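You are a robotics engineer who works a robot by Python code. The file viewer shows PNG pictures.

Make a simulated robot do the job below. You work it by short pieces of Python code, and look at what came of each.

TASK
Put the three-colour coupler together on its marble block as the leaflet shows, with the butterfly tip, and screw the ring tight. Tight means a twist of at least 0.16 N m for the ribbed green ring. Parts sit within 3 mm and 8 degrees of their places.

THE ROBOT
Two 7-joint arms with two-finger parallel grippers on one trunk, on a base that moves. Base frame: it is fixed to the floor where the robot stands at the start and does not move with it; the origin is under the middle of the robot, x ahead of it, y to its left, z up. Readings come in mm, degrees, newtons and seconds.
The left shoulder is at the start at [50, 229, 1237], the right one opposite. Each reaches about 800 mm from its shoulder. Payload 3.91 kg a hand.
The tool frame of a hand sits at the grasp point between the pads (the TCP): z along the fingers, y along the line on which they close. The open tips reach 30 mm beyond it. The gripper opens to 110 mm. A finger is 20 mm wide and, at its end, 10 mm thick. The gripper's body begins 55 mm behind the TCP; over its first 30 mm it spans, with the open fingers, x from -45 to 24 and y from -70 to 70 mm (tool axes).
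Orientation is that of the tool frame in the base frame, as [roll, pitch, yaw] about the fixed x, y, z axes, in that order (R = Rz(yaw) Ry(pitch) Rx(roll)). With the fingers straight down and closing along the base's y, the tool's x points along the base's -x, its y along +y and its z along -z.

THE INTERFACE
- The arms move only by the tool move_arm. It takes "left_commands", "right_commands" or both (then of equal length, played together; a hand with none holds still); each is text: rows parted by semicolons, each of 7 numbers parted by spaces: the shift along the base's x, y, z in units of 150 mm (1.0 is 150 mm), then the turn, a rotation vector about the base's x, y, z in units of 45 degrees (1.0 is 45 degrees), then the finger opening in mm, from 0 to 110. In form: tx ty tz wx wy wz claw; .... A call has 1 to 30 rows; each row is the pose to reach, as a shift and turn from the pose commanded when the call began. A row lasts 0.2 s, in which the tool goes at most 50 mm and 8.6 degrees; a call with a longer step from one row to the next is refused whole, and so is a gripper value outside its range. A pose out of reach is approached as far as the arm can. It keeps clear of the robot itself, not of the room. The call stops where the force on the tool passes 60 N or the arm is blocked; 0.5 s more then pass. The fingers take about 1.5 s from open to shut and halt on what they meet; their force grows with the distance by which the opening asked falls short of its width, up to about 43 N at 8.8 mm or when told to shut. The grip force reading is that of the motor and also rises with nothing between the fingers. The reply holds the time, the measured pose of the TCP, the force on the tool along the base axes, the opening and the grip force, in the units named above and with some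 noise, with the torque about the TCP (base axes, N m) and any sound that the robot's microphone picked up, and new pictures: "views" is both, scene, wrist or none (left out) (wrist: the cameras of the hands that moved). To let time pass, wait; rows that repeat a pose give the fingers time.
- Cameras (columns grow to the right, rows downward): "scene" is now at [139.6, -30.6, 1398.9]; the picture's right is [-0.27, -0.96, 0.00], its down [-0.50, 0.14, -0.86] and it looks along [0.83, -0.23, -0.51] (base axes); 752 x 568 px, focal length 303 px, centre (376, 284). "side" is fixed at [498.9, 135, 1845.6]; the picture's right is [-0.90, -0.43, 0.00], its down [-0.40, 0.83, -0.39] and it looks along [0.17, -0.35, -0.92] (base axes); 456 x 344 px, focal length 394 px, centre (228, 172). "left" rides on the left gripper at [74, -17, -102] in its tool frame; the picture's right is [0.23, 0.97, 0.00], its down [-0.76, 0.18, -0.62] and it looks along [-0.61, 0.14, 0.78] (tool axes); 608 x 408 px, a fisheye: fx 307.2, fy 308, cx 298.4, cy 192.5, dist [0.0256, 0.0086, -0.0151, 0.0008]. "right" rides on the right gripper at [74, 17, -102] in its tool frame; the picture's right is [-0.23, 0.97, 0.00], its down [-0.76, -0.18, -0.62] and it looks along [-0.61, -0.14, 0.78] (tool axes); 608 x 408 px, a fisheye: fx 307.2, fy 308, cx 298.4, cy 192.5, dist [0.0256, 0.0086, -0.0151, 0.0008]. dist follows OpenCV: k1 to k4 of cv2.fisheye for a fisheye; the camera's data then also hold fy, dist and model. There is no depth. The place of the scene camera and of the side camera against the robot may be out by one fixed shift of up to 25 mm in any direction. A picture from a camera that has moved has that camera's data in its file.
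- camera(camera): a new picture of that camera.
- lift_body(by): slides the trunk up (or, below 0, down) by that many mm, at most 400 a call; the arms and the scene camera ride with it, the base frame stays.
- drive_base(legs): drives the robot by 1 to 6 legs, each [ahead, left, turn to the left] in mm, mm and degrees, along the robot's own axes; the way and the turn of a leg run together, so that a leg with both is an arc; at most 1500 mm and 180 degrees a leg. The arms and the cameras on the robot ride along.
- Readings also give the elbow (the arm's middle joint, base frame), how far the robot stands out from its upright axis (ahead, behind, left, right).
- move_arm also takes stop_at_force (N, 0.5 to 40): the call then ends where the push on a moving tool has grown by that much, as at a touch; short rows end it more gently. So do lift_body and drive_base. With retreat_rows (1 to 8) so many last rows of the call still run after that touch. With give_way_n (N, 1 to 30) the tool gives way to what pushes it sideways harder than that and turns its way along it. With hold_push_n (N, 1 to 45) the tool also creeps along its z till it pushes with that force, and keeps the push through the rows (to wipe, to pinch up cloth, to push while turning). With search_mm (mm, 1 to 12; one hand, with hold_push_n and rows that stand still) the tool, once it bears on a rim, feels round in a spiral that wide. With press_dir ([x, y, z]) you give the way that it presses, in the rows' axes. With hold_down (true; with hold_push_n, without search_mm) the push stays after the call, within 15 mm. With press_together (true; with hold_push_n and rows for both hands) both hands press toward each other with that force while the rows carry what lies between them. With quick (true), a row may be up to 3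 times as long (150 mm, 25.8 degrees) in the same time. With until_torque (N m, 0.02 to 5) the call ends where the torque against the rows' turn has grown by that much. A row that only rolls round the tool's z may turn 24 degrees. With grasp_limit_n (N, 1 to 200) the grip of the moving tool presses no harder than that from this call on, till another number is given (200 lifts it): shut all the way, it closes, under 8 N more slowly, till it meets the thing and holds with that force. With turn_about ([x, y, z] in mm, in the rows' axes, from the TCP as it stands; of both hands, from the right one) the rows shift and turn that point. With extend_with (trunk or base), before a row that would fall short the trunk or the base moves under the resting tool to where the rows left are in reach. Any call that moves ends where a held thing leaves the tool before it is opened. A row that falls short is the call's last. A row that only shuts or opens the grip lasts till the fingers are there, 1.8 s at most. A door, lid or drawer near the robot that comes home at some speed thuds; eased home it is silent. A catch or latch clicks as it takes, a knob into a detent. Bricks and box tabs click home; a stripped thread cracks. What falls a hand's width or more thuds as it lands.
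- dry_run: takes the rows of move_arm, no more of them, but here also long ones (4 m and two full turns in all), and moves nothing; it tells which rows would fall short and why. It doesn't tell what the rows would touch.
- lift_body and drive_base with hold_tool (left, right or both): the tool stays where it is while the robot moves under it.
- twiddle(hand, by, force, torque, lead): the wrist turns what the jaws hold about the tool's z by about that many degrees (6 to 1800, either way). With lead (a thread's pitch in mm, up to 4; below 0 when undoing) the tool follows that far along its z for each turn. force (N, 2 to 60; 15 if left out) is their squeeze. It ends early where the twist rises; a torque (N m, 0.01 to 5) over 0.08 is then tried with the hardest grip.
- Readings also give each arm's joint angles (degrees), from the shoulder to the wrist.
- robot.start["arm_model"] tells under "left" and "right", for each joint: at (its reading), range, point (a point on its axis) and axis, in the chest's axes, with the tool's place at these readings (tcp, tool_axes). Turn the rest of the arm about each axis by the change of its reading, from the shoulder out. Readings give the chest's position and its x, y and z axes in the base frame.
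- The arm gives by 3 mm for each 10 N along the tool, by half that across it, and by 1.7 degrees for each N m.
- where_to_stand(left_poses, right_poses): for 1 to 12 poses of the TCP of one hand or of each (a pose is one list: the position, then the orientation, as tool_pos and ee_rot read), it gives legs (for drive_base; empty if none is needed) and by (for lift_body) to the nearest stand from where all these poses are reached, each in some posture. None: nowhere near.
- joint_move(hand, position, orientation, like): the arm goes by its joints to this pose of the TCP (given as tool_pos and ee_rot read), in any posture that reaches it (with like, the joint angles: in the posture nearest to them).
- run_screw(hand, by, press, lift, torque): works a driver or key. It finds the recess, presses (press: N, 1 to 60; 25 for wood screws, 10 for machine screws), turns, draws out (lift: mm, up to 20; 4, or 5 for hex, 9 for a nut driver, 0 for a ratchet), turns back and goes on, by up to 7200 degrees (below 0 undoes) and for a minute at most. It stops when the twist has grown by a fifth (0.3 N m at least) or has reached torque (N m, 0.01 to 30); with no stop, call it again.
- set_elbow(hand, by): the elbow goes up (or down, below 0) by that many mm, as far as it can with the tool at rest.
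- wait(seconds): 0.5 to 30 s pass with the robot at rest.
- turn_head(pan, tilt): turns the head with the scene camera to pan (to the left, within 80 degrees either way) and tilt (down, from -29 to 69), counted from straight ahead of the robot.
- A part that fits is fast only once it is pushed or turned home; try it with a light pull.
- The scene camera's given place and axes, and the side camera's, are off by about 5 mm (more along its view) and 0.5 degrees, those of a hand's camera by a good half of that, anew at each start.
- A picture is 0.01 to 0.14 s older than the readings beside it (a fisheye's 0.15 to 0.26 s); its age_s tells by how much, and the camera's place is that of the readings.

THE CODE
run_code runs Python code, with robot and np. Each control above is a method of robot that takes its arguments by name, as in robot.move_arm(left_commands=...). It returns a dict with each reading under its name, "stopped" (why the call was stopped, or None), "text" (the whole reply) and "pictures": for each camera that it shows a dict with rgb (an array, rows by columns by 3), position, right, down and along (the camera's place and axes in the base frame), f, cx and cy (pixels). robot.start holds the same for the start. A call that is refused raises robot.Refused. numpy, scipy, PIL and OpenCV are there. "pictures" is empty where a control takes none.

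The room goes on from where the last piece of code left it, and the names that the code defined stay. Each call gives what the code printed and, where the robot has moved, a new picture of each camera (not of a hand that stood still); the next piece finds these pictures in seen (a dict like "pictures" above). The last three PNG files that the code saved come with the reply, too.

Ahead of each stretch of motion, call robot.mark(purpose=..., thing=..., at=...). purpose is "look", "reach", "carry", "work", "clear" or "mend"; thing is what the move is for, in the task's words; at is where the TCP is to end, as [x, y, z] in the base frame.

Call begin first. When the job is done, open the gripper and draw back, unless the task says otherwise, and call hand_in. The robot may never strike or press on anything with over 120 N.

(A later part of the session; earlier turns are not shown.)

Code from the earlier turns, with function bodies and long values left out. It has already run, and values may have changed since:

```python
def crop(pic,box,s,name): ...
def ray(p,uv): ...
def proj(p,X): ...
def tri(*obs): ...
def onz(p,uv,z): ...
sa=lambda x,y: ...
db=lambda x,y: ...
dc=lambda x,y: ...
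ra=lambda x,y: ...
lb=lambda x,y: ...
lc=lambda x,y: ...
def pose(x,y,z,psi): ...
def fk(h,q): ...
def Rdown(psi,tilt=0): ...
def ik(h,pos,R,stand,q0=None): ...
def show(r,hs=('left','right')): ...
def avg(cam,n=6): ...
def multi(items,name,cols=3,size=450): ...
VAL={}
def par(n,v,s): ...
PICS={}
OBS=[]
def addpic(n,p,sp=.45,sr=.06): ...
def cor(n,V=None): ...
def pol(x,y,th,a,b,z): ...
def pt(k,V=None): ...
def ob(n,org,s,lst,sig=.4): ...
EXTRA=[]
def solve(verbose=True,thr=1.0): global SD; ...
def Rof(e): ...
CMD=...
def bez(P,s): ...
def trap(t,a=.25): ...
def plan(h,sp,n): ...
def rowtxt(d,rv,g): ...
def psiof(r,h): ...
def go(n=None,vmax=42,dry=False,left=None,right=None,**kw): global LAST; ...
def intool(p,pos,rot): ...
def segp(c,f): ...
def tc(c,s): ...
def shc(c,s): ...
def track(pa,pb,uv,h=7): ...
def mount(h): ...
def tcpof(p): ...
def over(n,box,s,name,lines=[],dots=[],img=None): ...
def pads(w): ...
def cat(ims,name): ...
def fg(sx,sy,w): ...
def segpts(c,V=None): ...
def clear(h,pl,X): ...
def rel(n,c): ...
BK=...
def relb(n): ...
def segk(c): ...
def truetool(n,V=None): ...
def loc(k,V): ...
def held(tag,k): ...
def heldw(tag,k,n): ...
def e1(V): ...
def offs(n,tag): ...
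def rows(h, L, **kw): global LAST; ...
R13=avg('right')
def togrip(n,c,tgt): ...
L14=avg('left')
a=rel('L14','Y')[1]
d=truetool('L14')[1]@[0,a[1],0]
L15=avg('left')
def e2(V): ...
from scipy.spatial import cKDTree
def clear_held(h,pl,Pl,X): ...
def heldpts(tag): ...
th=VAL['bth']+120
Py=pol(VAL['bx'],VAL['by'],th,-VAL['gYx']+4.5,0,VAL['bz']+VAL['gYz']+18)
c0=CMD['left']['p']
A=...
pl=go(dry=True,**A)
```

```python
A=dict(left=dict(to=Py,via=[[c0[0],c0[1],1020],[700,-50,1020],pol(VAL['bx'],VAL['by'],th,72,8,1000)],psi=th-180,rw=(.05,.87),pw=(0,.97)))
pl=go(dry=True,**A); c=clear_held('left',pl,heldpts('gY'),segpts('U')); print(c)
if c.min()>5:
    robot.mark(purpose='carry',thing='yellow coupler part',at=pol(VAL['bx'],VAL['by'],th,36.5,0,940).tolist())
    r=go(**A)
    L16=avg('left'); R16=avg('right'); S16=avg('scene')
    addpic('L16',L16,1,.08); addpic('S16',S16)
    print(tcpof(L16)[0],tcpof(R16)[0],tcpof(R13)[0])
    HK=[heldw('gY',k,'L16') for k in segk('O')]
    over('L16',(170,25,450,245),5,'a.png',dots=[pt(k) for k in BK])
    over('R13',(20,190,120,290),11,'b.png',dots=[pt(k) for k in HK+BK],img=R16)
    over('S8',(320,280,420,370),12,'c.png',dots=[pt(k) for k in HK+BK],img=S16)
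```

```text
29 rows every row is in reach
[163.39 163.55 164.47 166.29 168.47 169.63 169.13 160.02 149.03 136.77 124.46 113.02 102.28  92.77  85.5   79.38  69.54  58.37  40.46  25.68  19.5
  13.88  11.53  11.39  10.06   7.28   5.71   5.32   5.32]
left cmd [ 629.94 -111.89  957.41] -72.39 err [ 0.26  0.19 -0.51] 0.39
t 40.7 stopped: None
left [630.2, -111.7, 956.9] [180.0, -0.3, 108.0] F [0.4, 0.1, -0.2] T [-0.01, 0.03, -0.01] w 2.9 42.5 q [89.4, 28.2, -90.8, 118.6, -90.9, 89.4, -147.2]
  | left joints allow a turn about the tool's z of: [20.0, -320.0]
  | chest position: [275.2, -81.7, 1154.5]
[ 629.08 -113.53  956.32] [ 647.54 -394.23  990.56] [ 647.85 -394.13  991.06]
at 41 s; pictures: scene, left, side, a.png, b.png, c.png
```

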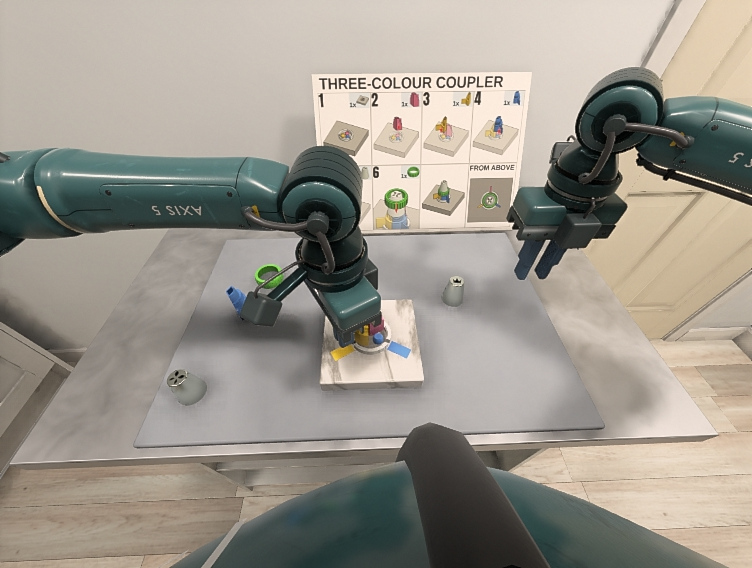

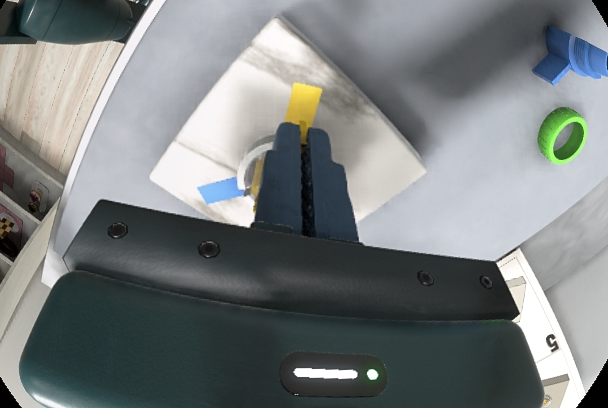

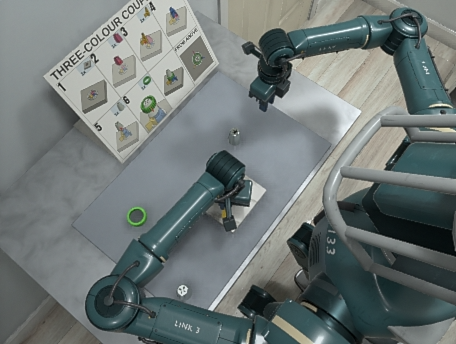

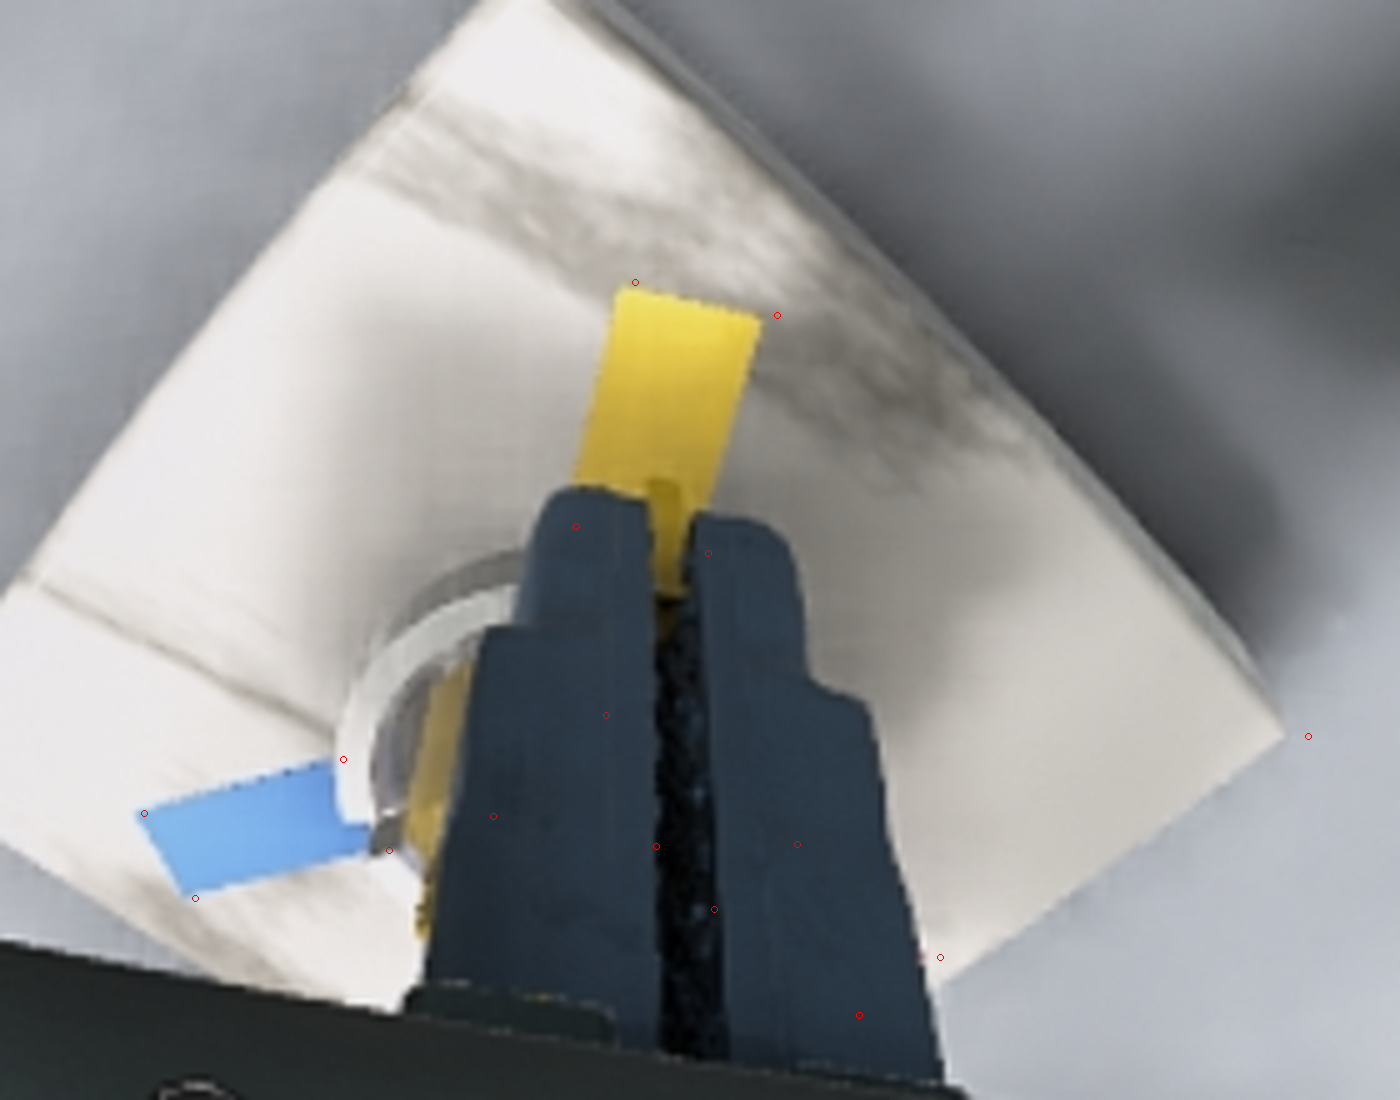

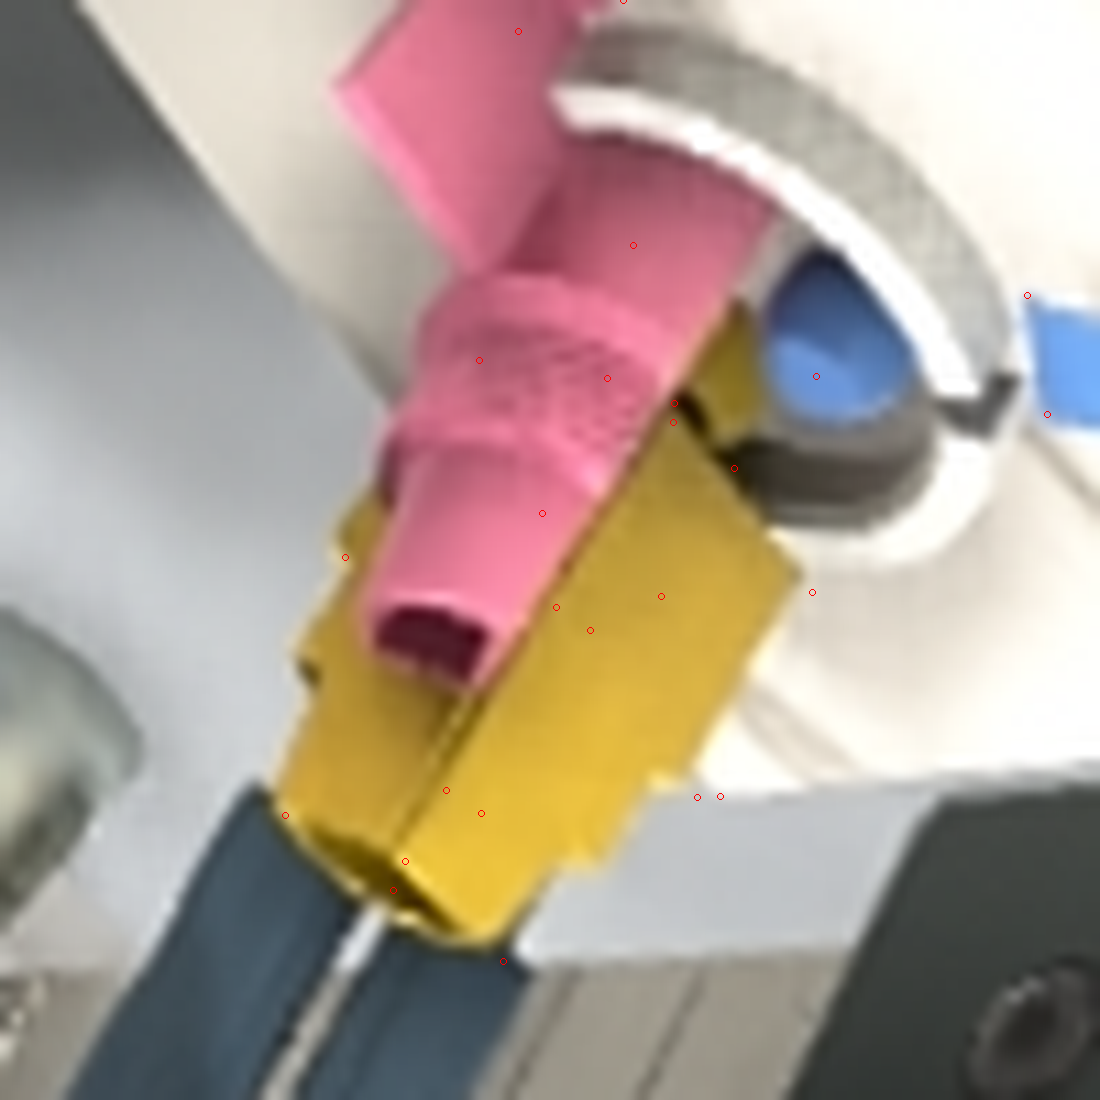

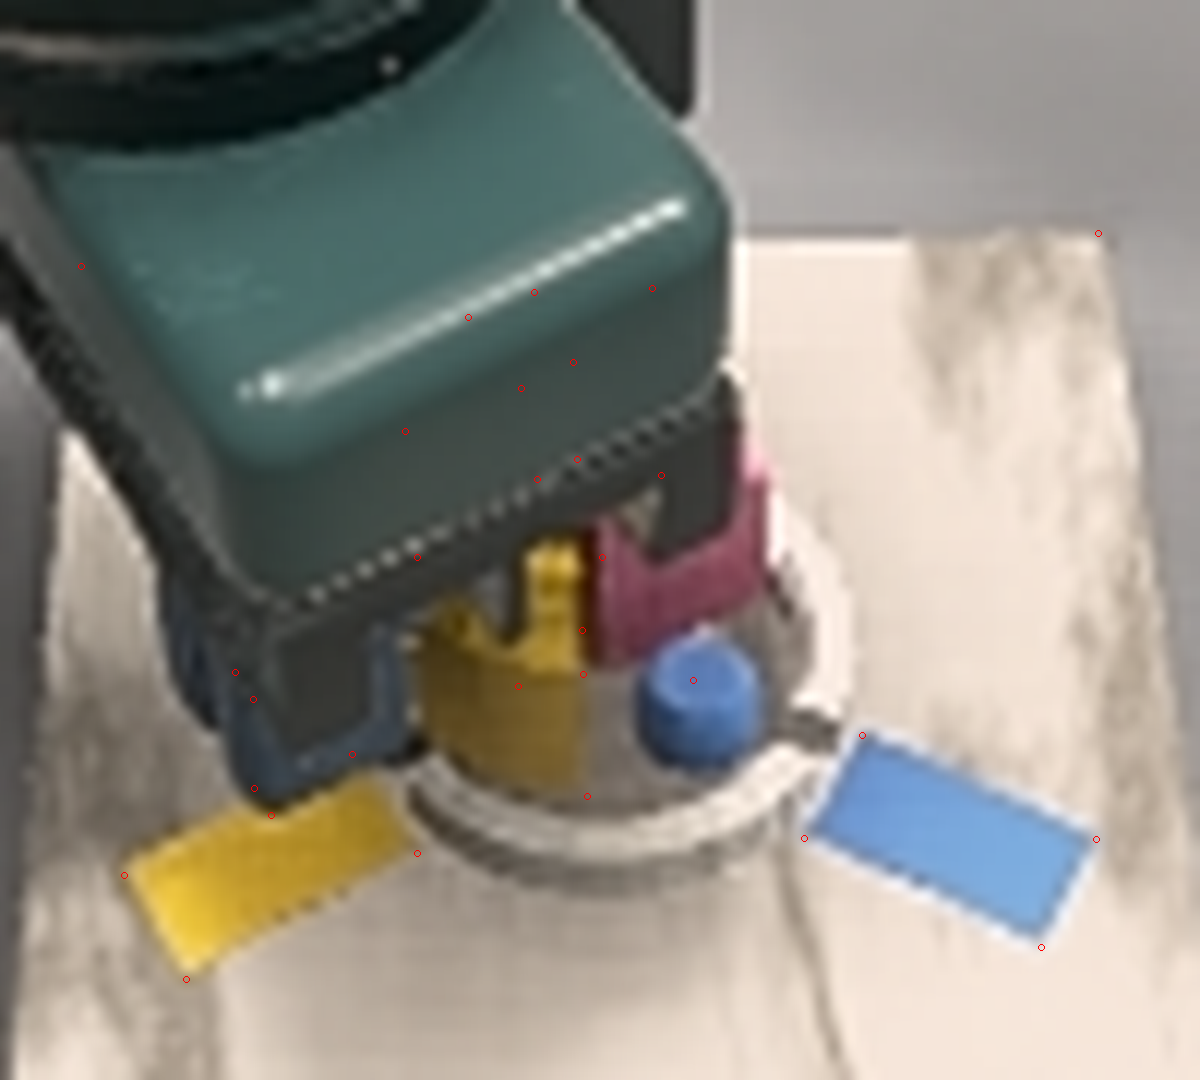

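```python
addpic('L16',L16,1.5,.1); addpic('R16',R16,1.2,.1)
ob('L16',(170,25),5,[(('t2','Y',1),620,286),(('t2','Y',-1),764,318),(('t2','B',-1),134,811),(('t2','B',1),186,898),(('t1','B',-1),334,758)],.3)
ob('L16',(170,25),5,[(('cor',1,1),1286,735)],.6)
ob('L16',(0,0),1,[(('cor',-1,-1),149.5,177.5),(('cor',-1,1),275,17)],1)
ob('R16',(20,190),11,[(heldw('gY',('apex','O'),'L16'),671,398),(heldw('gY',('sc','O',1),'L16'),806,574),(heldw('gY',('apext','O'),'L16'),392,850),(heldw('gY',tc('O',1),'L16'),492,948),(heldw('gY',tc('O',-1),'L16'),270,802),(heldw('gY',shc('O',1),'L16'),687,781),(heldw('gY',shc('O',-1),'L16'),330,545)],.5)
def tie(a,b,keep=lambda k:True,h=5,mx=2.5):
    n=0
    for o in list(OBS):
        if o[0]==a and not callable(o[1]) and o[1][0] in('t1','t2','peg') and keep(o[1]):
            q=track(PICS[a],PICS[b],o[2],h); print('  tie',o[1],q-o[2])
            if np.abs(q-o[2]).max()<mx: OBS.append((b,o[1],q,.45))
tie('R13','R16',lambda k:k[1]!='Y' and k!=('t1','P',-1))
ob('S16',(320,280),12,[(('t2','Y',-1),120,873),(('t2','Y',1),187,981),(('t1','Y',1),420,849),(('t1','B',1),864,731),(('t1','B',-1),806,834),(('t2','B',1),1097,838),(('t2','B',-1),1041,944),(('peg','B'),698,674),(heldw('gY',('sc','O',1),'L16'),580,790)])
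solve(False); print(offs('L16','gY'),[round(VAL['gY'+a],2) for a in 'xyz'],rel('L16','Y')[::2],[round(VAL['U'+a]-VAL['b'+a],2) for a in ('x','y','z','th')])
for o in OBS:
    if o[0][1:]=='16': print(o[0],proj(cor(o[0]),pt(o[1]))-o[2],end=' ')
```

```text
tie ('t2', 'P', 1) [-1.24 -0.08]
  tie ('t2', 'P', -1) [-0.39 -0.22]
  tie ('t1', 'B', 1) [-0.26  0.2 ]
  tie ('t1', 'B', -1) [-0.44  0.22]
  tie ('t2', 'B', 1) [-0.36  0.07]
  tie ('t2', 'B', -1) [-0.16  0.14]
  tie ('peg', 'B') [0.9  0.54]
[  0.67  -3.21 -16.01] [np.float64(-37.35), np.float64(-0.09), np.float64(42.9)] (array([ 630.13, -112.3 ,  956.88]), array([179.95,  -0.12, 108.03])) [np.float64(0.12), np.float64(-1.5), np.float64(1.05), np.float64(0.86)]
L16 [ 0.23 -0.19] L16 [-0.2  -0.07] L16 [0.12 0.25] L16 [-0.   -0.18] L16 [-0.22  0.08] L16 [1.57 0.3 ] L16 [-1.28  1.86] L16 [0.38 0.18] R16 [-0.85  0.81] R16 [-0.44  0.34] R16 [ 0.01 -0.3 ] R16 [-0.14 -0.08] R16 [ 0.19 -0.13] R16 [-0.19  0.26] R16 [ 0.24 -0.18] R16 [ 0.62 -0.08] R16 [-0.14  0.05] R16 [ 0.2  -0.12] R16 [ 0.48 -0.1 ] R16 [ 0.35 -0.19] R16 [ 0.27 -0.08] R16 [-0.78 -0.16] S16 [ 0.28 -0.05] S16 [-0.11 -0.33] S16 [-0.16  0.1 ] S16 [-0.03  0.11] S16 [-0.08  0.17] S16 [ 0.06 -0.13] S16 [0.17 0.07] S16 [-0.26  0.27] S16 [ 0.13 -0.22]
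at 41 s; pictures: none, as the robot has not moved
```

```python
d=offs('L16','gY')+[0,.2,0]
r=rows('left',[(d[0]*.6,d[1]*.6,-1.2,-.2,0),(d[0],d[1],-3.2,-.3,0)]+[(d[0],d[1],z,-.3,0) for z in np.linspace(-5.5,d[2]-2,7)],stop_at_force=5)
L17=avg('left'); R17=avg('right'); S17=avg('scene'); addpic('L17',L17,1.2,.08); print(tcpof(L17)[0])
V=dict(VAL,Hx=VAL['bx'],Hy=VAL['by'],Hz=VAL['bz'],Hth=VAL['bth']+120)
over('L17',(170,25,450,245),5,'a.png',dots=[pt(k) for k in BK])
over('R16',(20,190,120,290),11,'b.png',dots=[pt(k,V) for k in segk('H')+BK],img=R17)
```

```text
left cmd [ 629.8 -115.5  942. ] -72.5
t 43.3 stopped: stopped in row 9 (left hand): the force on the tool changed by as much as was asked; the commanded pose now lies on the row's line, as far along as the tool got
left [629.8, -115.5, 942.0] [179.9, 0.1, 107.5] F [0.3, -0.5, 0.3] T [-0.01, 0.06, -0.02] w 2.9 42.6 q [87.9, 27.7, -92.1, 118.2, -93.2, 88.1, -147.6]
  | left joints allow a turn about the tool's z of: [20.0, -320.0]
  | chest position: [275.2, -81.7, 1154.5]
  | stopped in row 9 (left hand): the force on the tool changed by as much as was asked; the commanded pose now lies on the row's line, as far along as the tool got
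[ 630.29 -116.65  942.83]
at 43 s; pictures: scene, left, side, a.png, b.png
```

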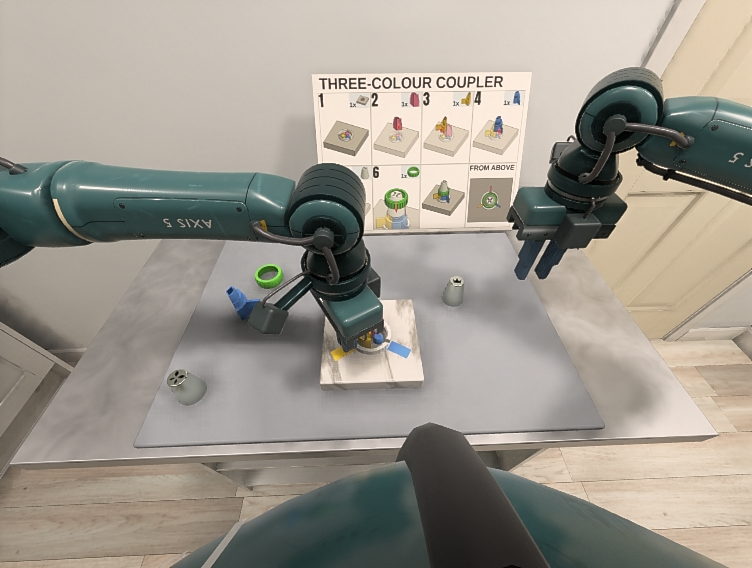

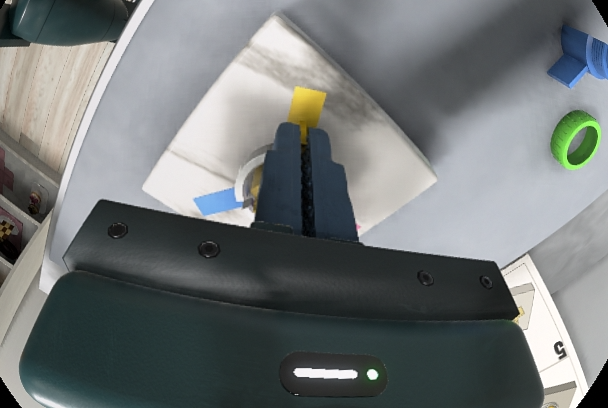

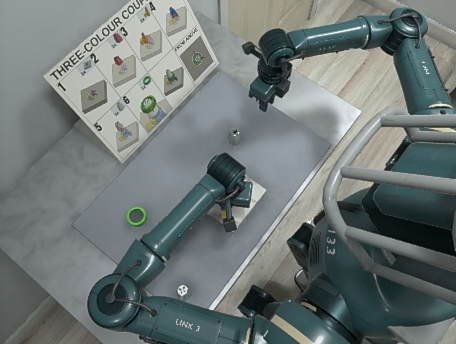

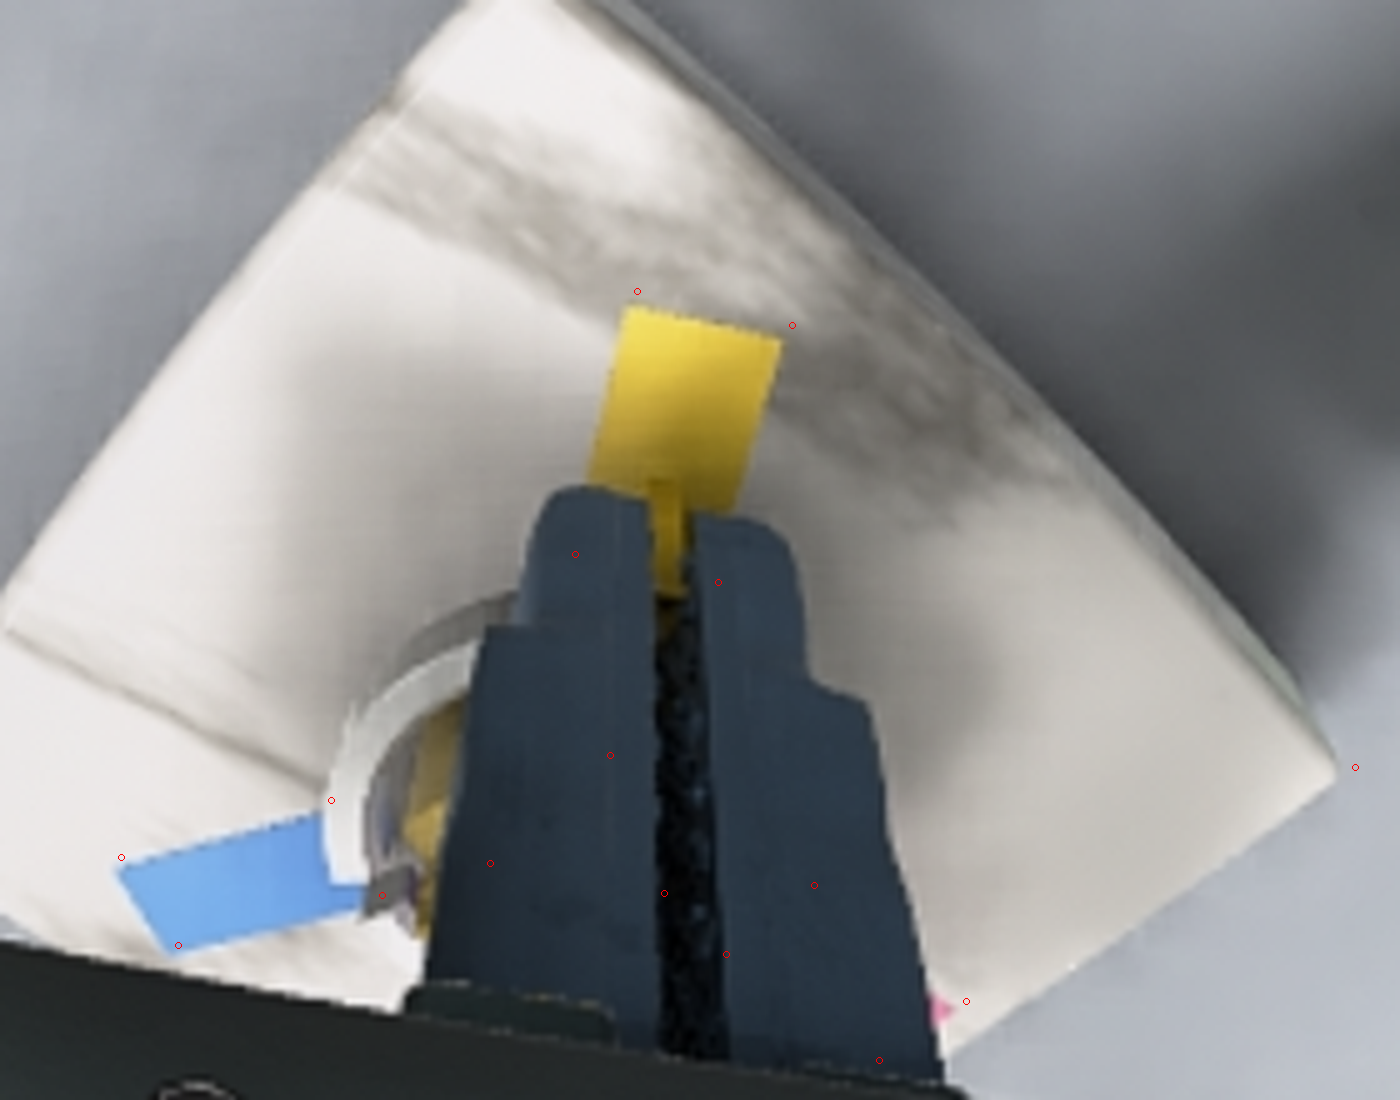

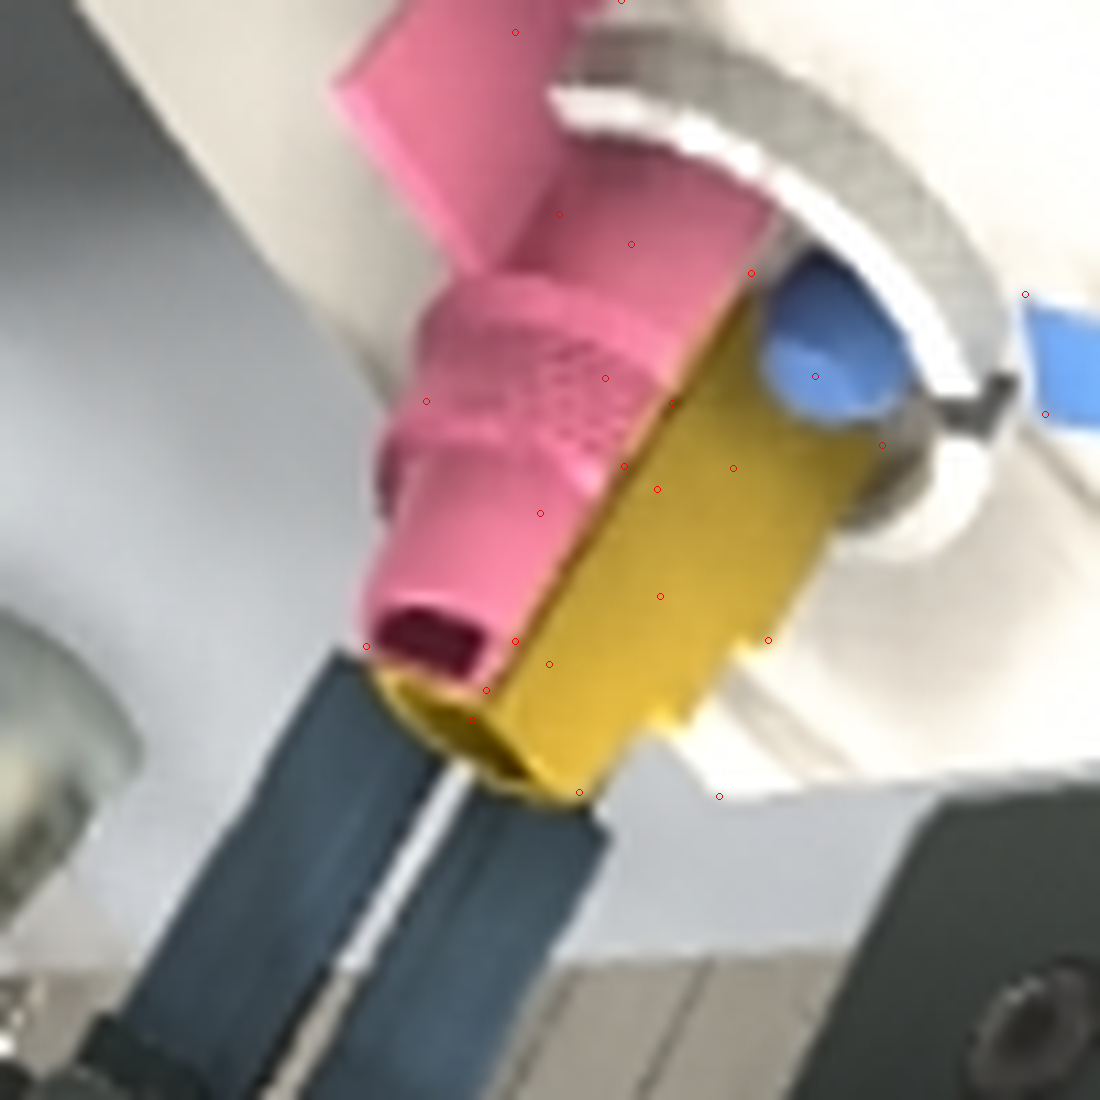

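```python
r=rows('left',[(0.5,-.1,-2,0,0),(0.5,-.1,-4,0,0),(0.5,-.1,-4,0,0)]); print(tcpof(avg('left',1))[0])
R18=avg('right'); over('R16',(20,190,120,290),9,'b.png',dots=[pt(k,V) for k in segk('H')],img=R18)
```

```text
left cmd [ 630.3 -115.6  938. ] -72.5
t 43.9 stopped: None
left [630.0, -115.6, 941.9] [179.8, 0.3, 107.5] F [1.1, 1.5, 9.3] T [-0.02, 0.04, -0.05] w 2.9 43.0 q [87.8, 27.8, -92.1, 118.1, -93.4, 88.0, -147.7]
  | left joints allow a turn about the tool's z of: [20.0, -320.0]
  | chest position: [274.7, -81.4, 1154.7]
[ 629.46 -116.57  942.98]
at 44 s; pictures: scene, side, b.png
```

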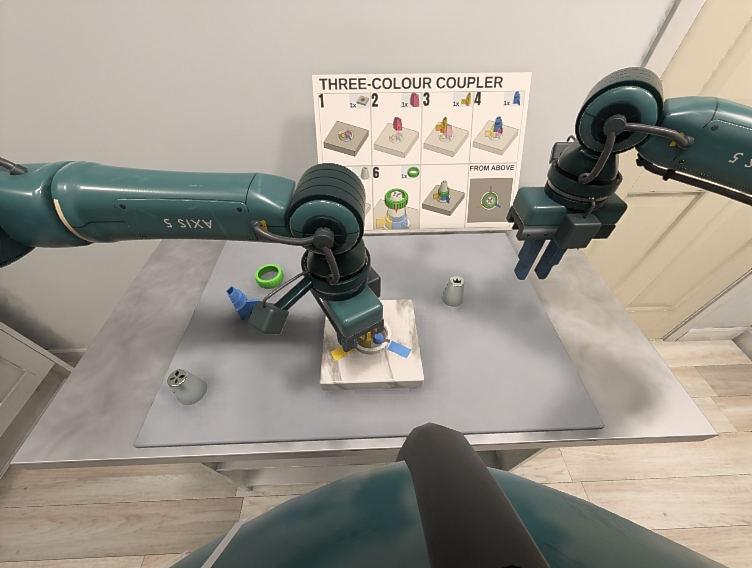

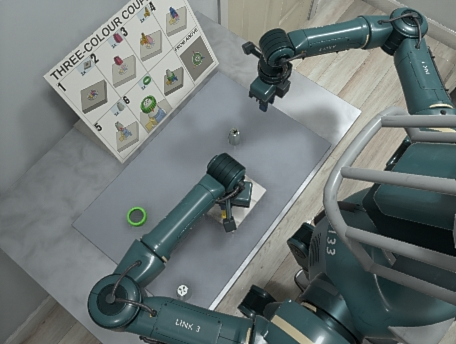

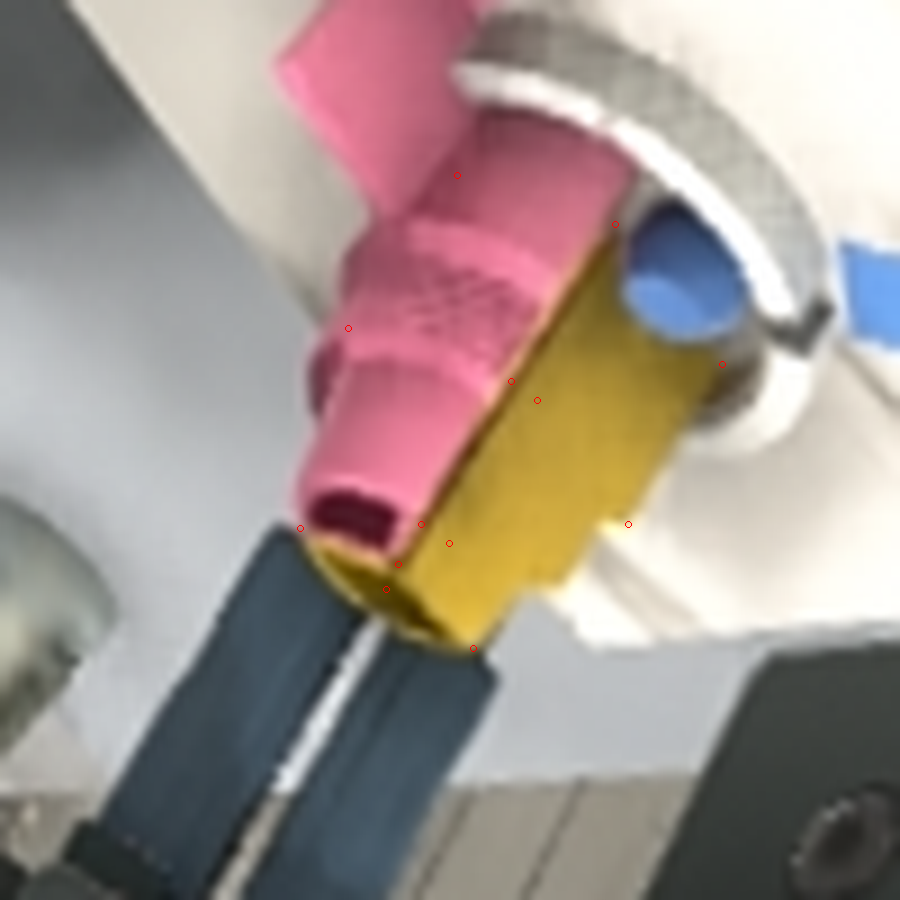

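```python
GB=pol(VAL['Bx'],VAL['By'],VAL['Bth'],36.5,0,961)
robot.mark(purpose='clear',thing='yellow coupler part',at=[630,-110,990])
r=rows('left',[(0,0,3,0,0),(0,0,3,0,20)])
c0=CMD['left']['p']
V=dict(VAL,Hx=VAL['bx'],Hy=VAL['by'],Hz=VAL['bz']+1,Hth=VAL['bth']+120)
ASM=np.r_[segpts('U'),segpts('H',V)]
A=dict(left=dict(to=GB,via=[c0+[-3,10,100],GB+[0,-10,60]],psi=VAL['Bth']+180,rw=(.12,.92),pw=(0,.96)))
pl=go(dry=True,**A); c=clear('left',pl,np.r_[ASM,segpts('B')]); print(c)
if c.min()>4.5 and r['left_grip_width']>17:
    robot.mark(purpose='reach',thing='blue coupler part',at=[float(GB[0]),float(GB[1]),916])
    r=go(**A)
    L19=avg('left'); R19=avg('right'); S19=avg('scene'); addpic('L19',L19,1,.08); addpic('S19',S19)
    over('L19',(220,70,380,220),7,'a.png',dots=[pt(k) for k in segk('B')])
    over('S19',(335,295,405,365),14,'b.png',dots=[pt(k,V) for k in segk('H')+segk('U')+BK])
```

```text
left cmd [ 630.3 -115.6  941. ] -72.5
t 44.6 stopped: None
left [630.5, -116.6, 940.9] [-179.7, 0.0, 107.4] F [-0.2, 0.2, 0.0] T [-0.01, 0.0, 0.0] w 19.9 0.0 q [87.6, 27.8, -92.2, 117.8, -93.2, 87.9, -148.0]
  | left joints allow a turn about the tool's z of: [20.0, -320.0]
  | chest position: [275.2, -81.7, 1154.4]
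27 rows every row is in reach
[ 6.14  6.4   6.94  7.62  9.71 11.51 13.38 17.05 25.73 38.39 52.18 63.5  75.17 87.83 85.54 74.66 63.78 53.62 44.58 36.47 29.33 23.47 19.65 17.5
 16.37 16.03 16.03]
left cmd [758.52  15.12 961.  ] 84.06 err [ 0.18  0.88 -0.2 ] -0.06
t 50.2 stopped: None
left [758.7, 16.0, 960.8] [-180.0, -0.2, -96.0] F [0.6, 0.6, 0.5] T [-0.01, 0.0, 0.01] w 19.9 0.1 q [91.3, 50.5, -92.2, 107.4, -89.6, 88.5, -24.7]
  | left joints allow a turn about the tool's z of: [140.0, -190.0]
  | chest position: [275.2, -81.7, 1154.2]
at 50 s; pictures: scene, left, side, a.png, b.png
```

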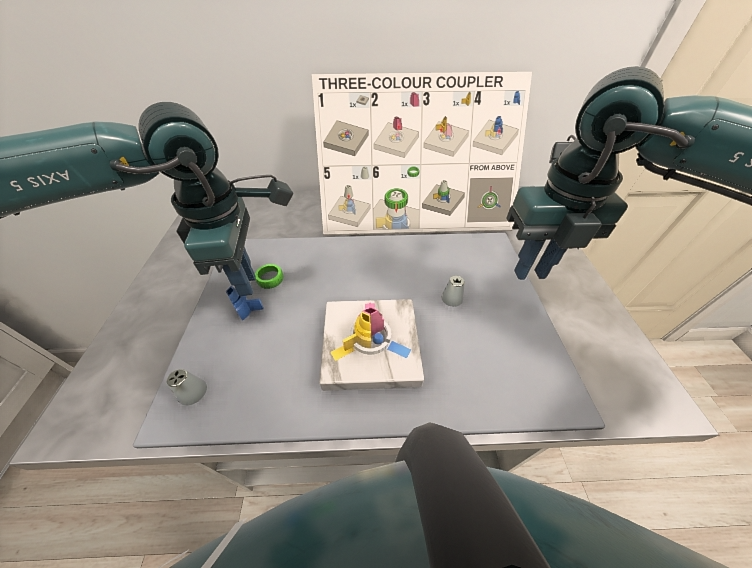

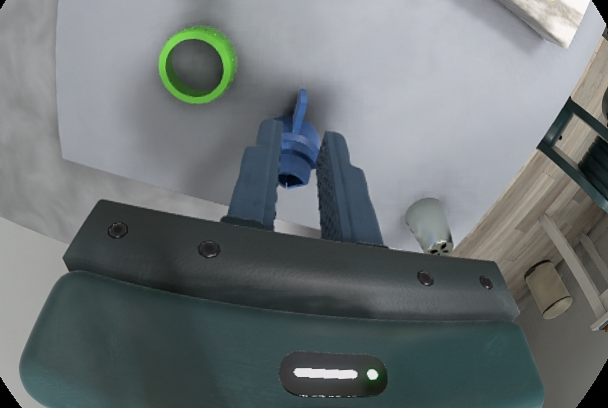

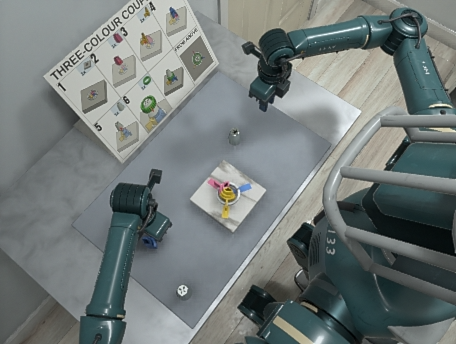

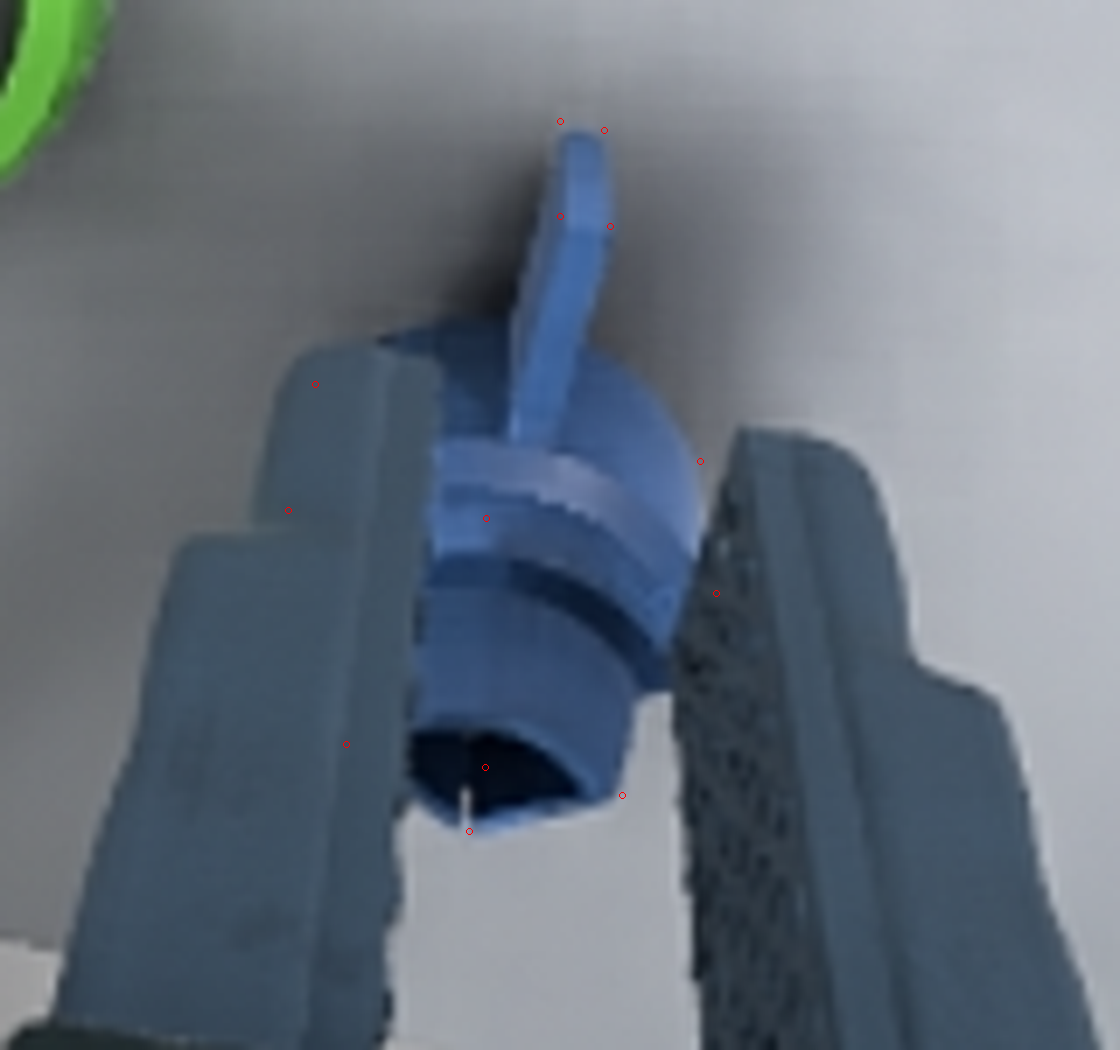

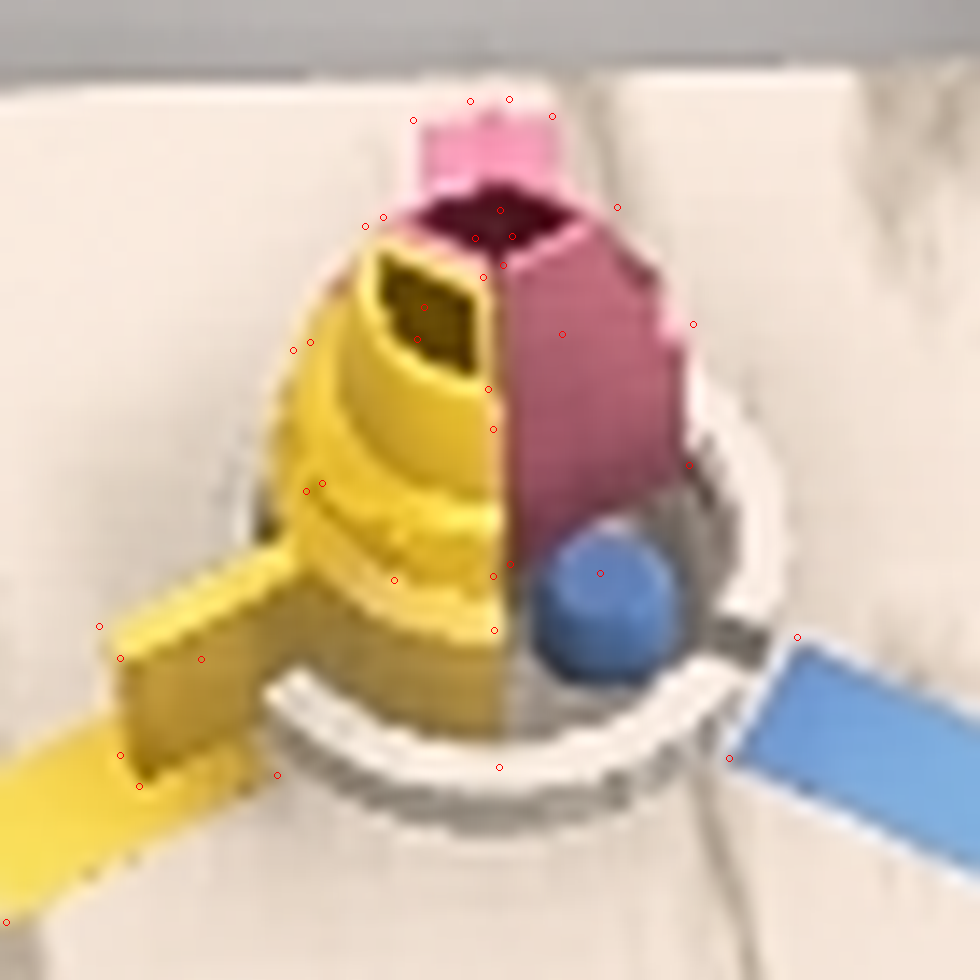

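```python
ob('L19',(220,70),7,[(('ft','B',1),566,222),(('ft','B',-1),614,233),(('fb','B',1),564,127),(('fb','B',-1),606,137),(('apext','B'),467,838),(tc('B',-1),618,797)])
solve(False); print(rel('L19','B'),VAL['Bth'])
d=togrip('L19','B',[-36.5,0,42.6]); print(d)
c0=CMD['left']['p']
r=go(n=6,left=dict(to=c0+d,via=[c0+d*[1,1,.4]],pw=(0,.93)))
L20=avg('left'); addpic('L20',L20,1,.08)
over('L20',(220,90,370,250),7,'a.png',dots=[pt(k) for k in segk('B')])
```

```text
(array([758.95,  16.73, 961.62]), array([-34.96,   0.41,  88.18]), array([-179.88,   -0.05,  -96.1 ])) -96.25122879016968
[ -0.49  -1.54 -45.59]
left cmd [758.03  13.57 915.41] 84.06 err [ 0.47  0.83 -1.31] -0.16
t 51.7 stopped: None
left [758.5, 14.4, 914.1] [-180.0, -0.2, -96.1] F [-0.8, -0.5, -0.3] T [0.0, -0.03, 0.02] w 19.9 0.0 q [86.4, 49.7, -94.4, 106.7, -94.2, 83.8, -24.4]
  | left joints allow a turn about the tool's z of: [140.0, -190.0]
  | chest position: [275.2, -81.6, 1154.2]
at 52 s; pictures: scene, left, side, a.png
```

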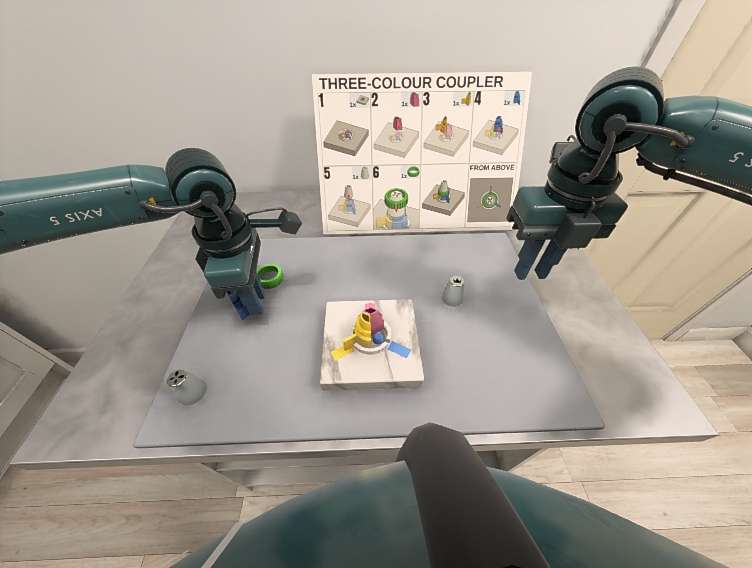

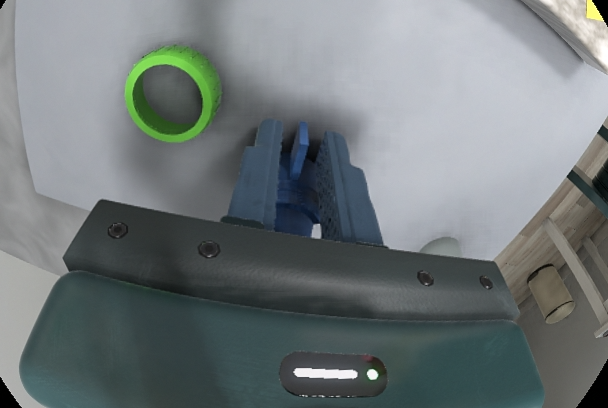

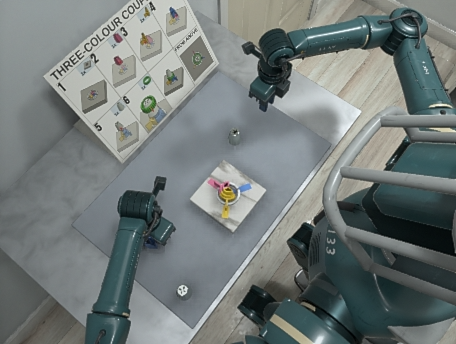

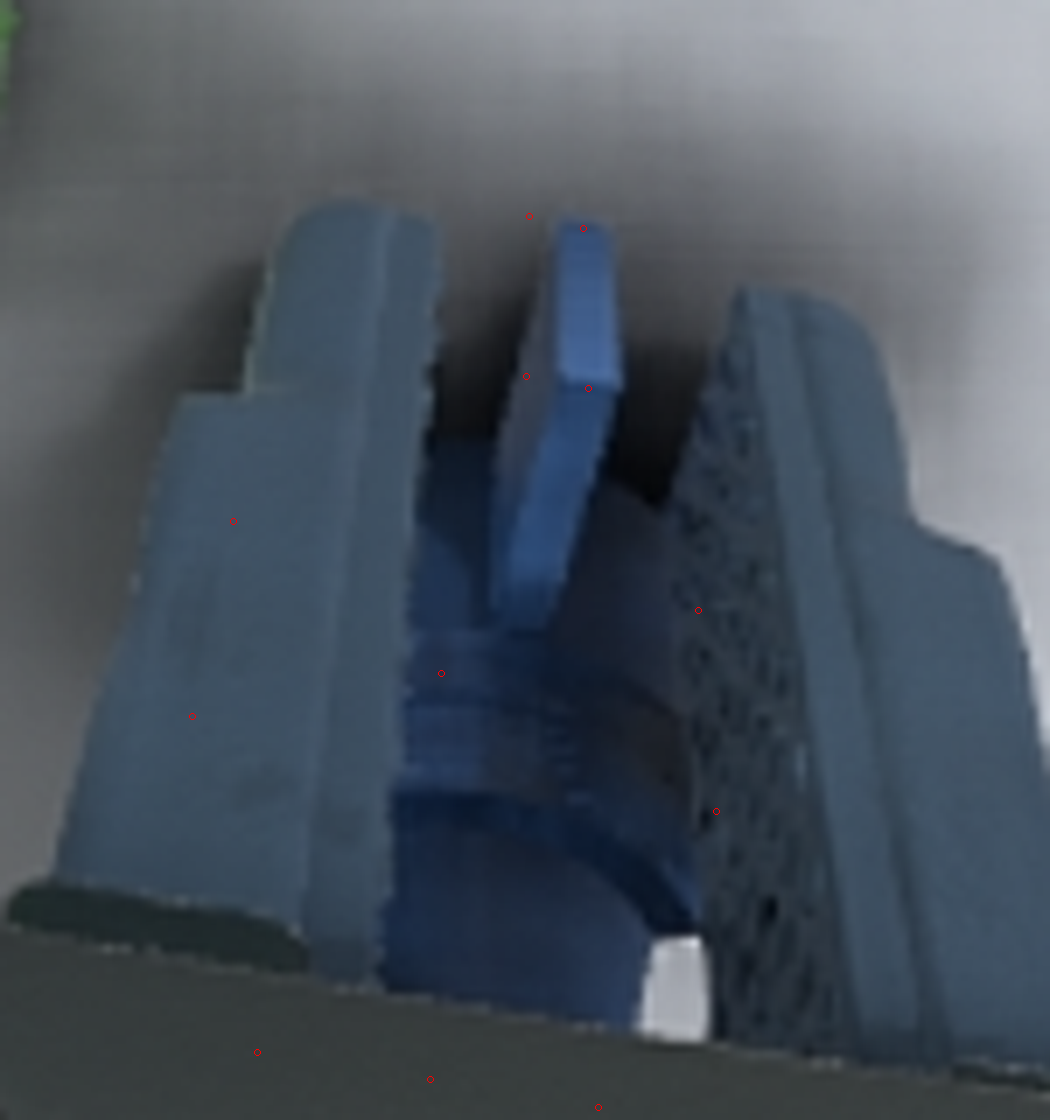

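```python
ob('L20',(220,90),7,[(('ft','B',1),559,376),(('ft','B',-1),623,389),(('fb','B',1),557,214),(('fb','B',-1),612,226)])
r=rows('left',[(0,0,0,0,0)])
L21=avg('left'); addpic('L21',L21,.8,.08); crop(L21,(220,90,370,250),7,'c.png')
for n,v,s in [('gBx',-37.5,3),('gBy',0,.3),('gBz',42,3)]: par(n,v,s)
th=VAL['bth']+240
Pb=pol(VAL['bx'],VAL['by'],th,37.3+5,0,VAL['bz']+42+19)
c0=CMD['left']['p']
A=dict(left=dict(to=Pb,via=[[c0[0],c0[1],1040],[590,-70,1020],pol(VAL['bx'],VAL['by'],th,85,0,1000)],psi=th-180,rw=(.15,.8),pw=(0,.96)))
pl=go(n=17,dry=True,**A); c=clear_held('left',pl,heldpts('gB'),ASM); print(np.c_[pl['left'][0]+c0,c,clear('left',pl,ASM)])
if c.min()>4 and 2<r['left_grip_width']<4:
    robot.mark(purpose='carry',thing='blue coupler part',at=pol(VAL['bx'],VAL['by'],th,37.3,0,940).tolist())
    r=go(n=17,**A)
    L22=avg('left'); R22=avg('right'); S22=avg('scene')
    addpic('L22',L22,1.5,.1); addpic('S22',S22); addpic('R22',R22,1.2,.1)
    print(tcpof(L22)[0],tcpof(R22)[0])
    HK=[heldw('gB',k,'L22') for k in segk('O')]
    over('L22',(150,5,450,245),5,'a.png',dots=[pt(k) for k in BK])
    over('R16',(20,190,120,290),11,'b.png',dots=[pt(k) for k in HK+BK],img=R22)
```

```text
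left cmd [758.03  13.57 915.41] 84.06
t 52.5 stopped: None
left [758.3, 14.0, 915.1] [-180.0, -0.2, -96.1] F [-0.6, 0.7, 0.5] T [0.01, 0.0, 0.0] w 2.7 42.8 q [86.4, 49.7, -94.3, 106.6, -94.2, 83.8, -24.5]
  | left_mean force: [-0.05, 0.12, 0.12]
  | right_mean force: [-0.22, 0.04, -0.12]
  | left joints allow a turn about the tool's z of: [140.0, -190.0]
  | chest position: [275.3, -81.7, 1154.2]
17 rows every row is in reach
[[ 758.     13.56  918.22  169.94  160.81]
 [ 757.49   13.3   926.64  169.41  160.27]
 [ 755.16   12.05  940.44  166.83  157.76]
 [ 748.54    8.27  958.54  159.4   150.71]
 [ 734.89   -0.36  977.89  144.03  137.69]
 [ 713.88  -15.5   994.19  121.58  118.24]
 [ 690.49  -35.04 1004.18   96.34   96.64]
 [ 667.79  -57.23 1008.97   71.84   76.68]
 [ 646.81  -81.52 1009.87   51.77   51.57]
 [ 628.32 -107.66 1007.52   30.36   31.43]
 [ 613.4  -135.04 1001.97   14.24   22.53]
 [ 604.55 -159.3   993.88    1.57   19.35]
 [ 602.19 -177.75  983.4     3.74   30.19]
 [ 606.19 -186.04  971.04    9.79   30.85]
 [ 611.3  -184.46  962.46    6.96   25.69]
 [ 613.6  -182.32  959.08    4.19   22.62]
 [ 613.74 -182.17  958.88    4.03   22.42]]
at 53 s; pictures: scene, left, side, c.png
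```

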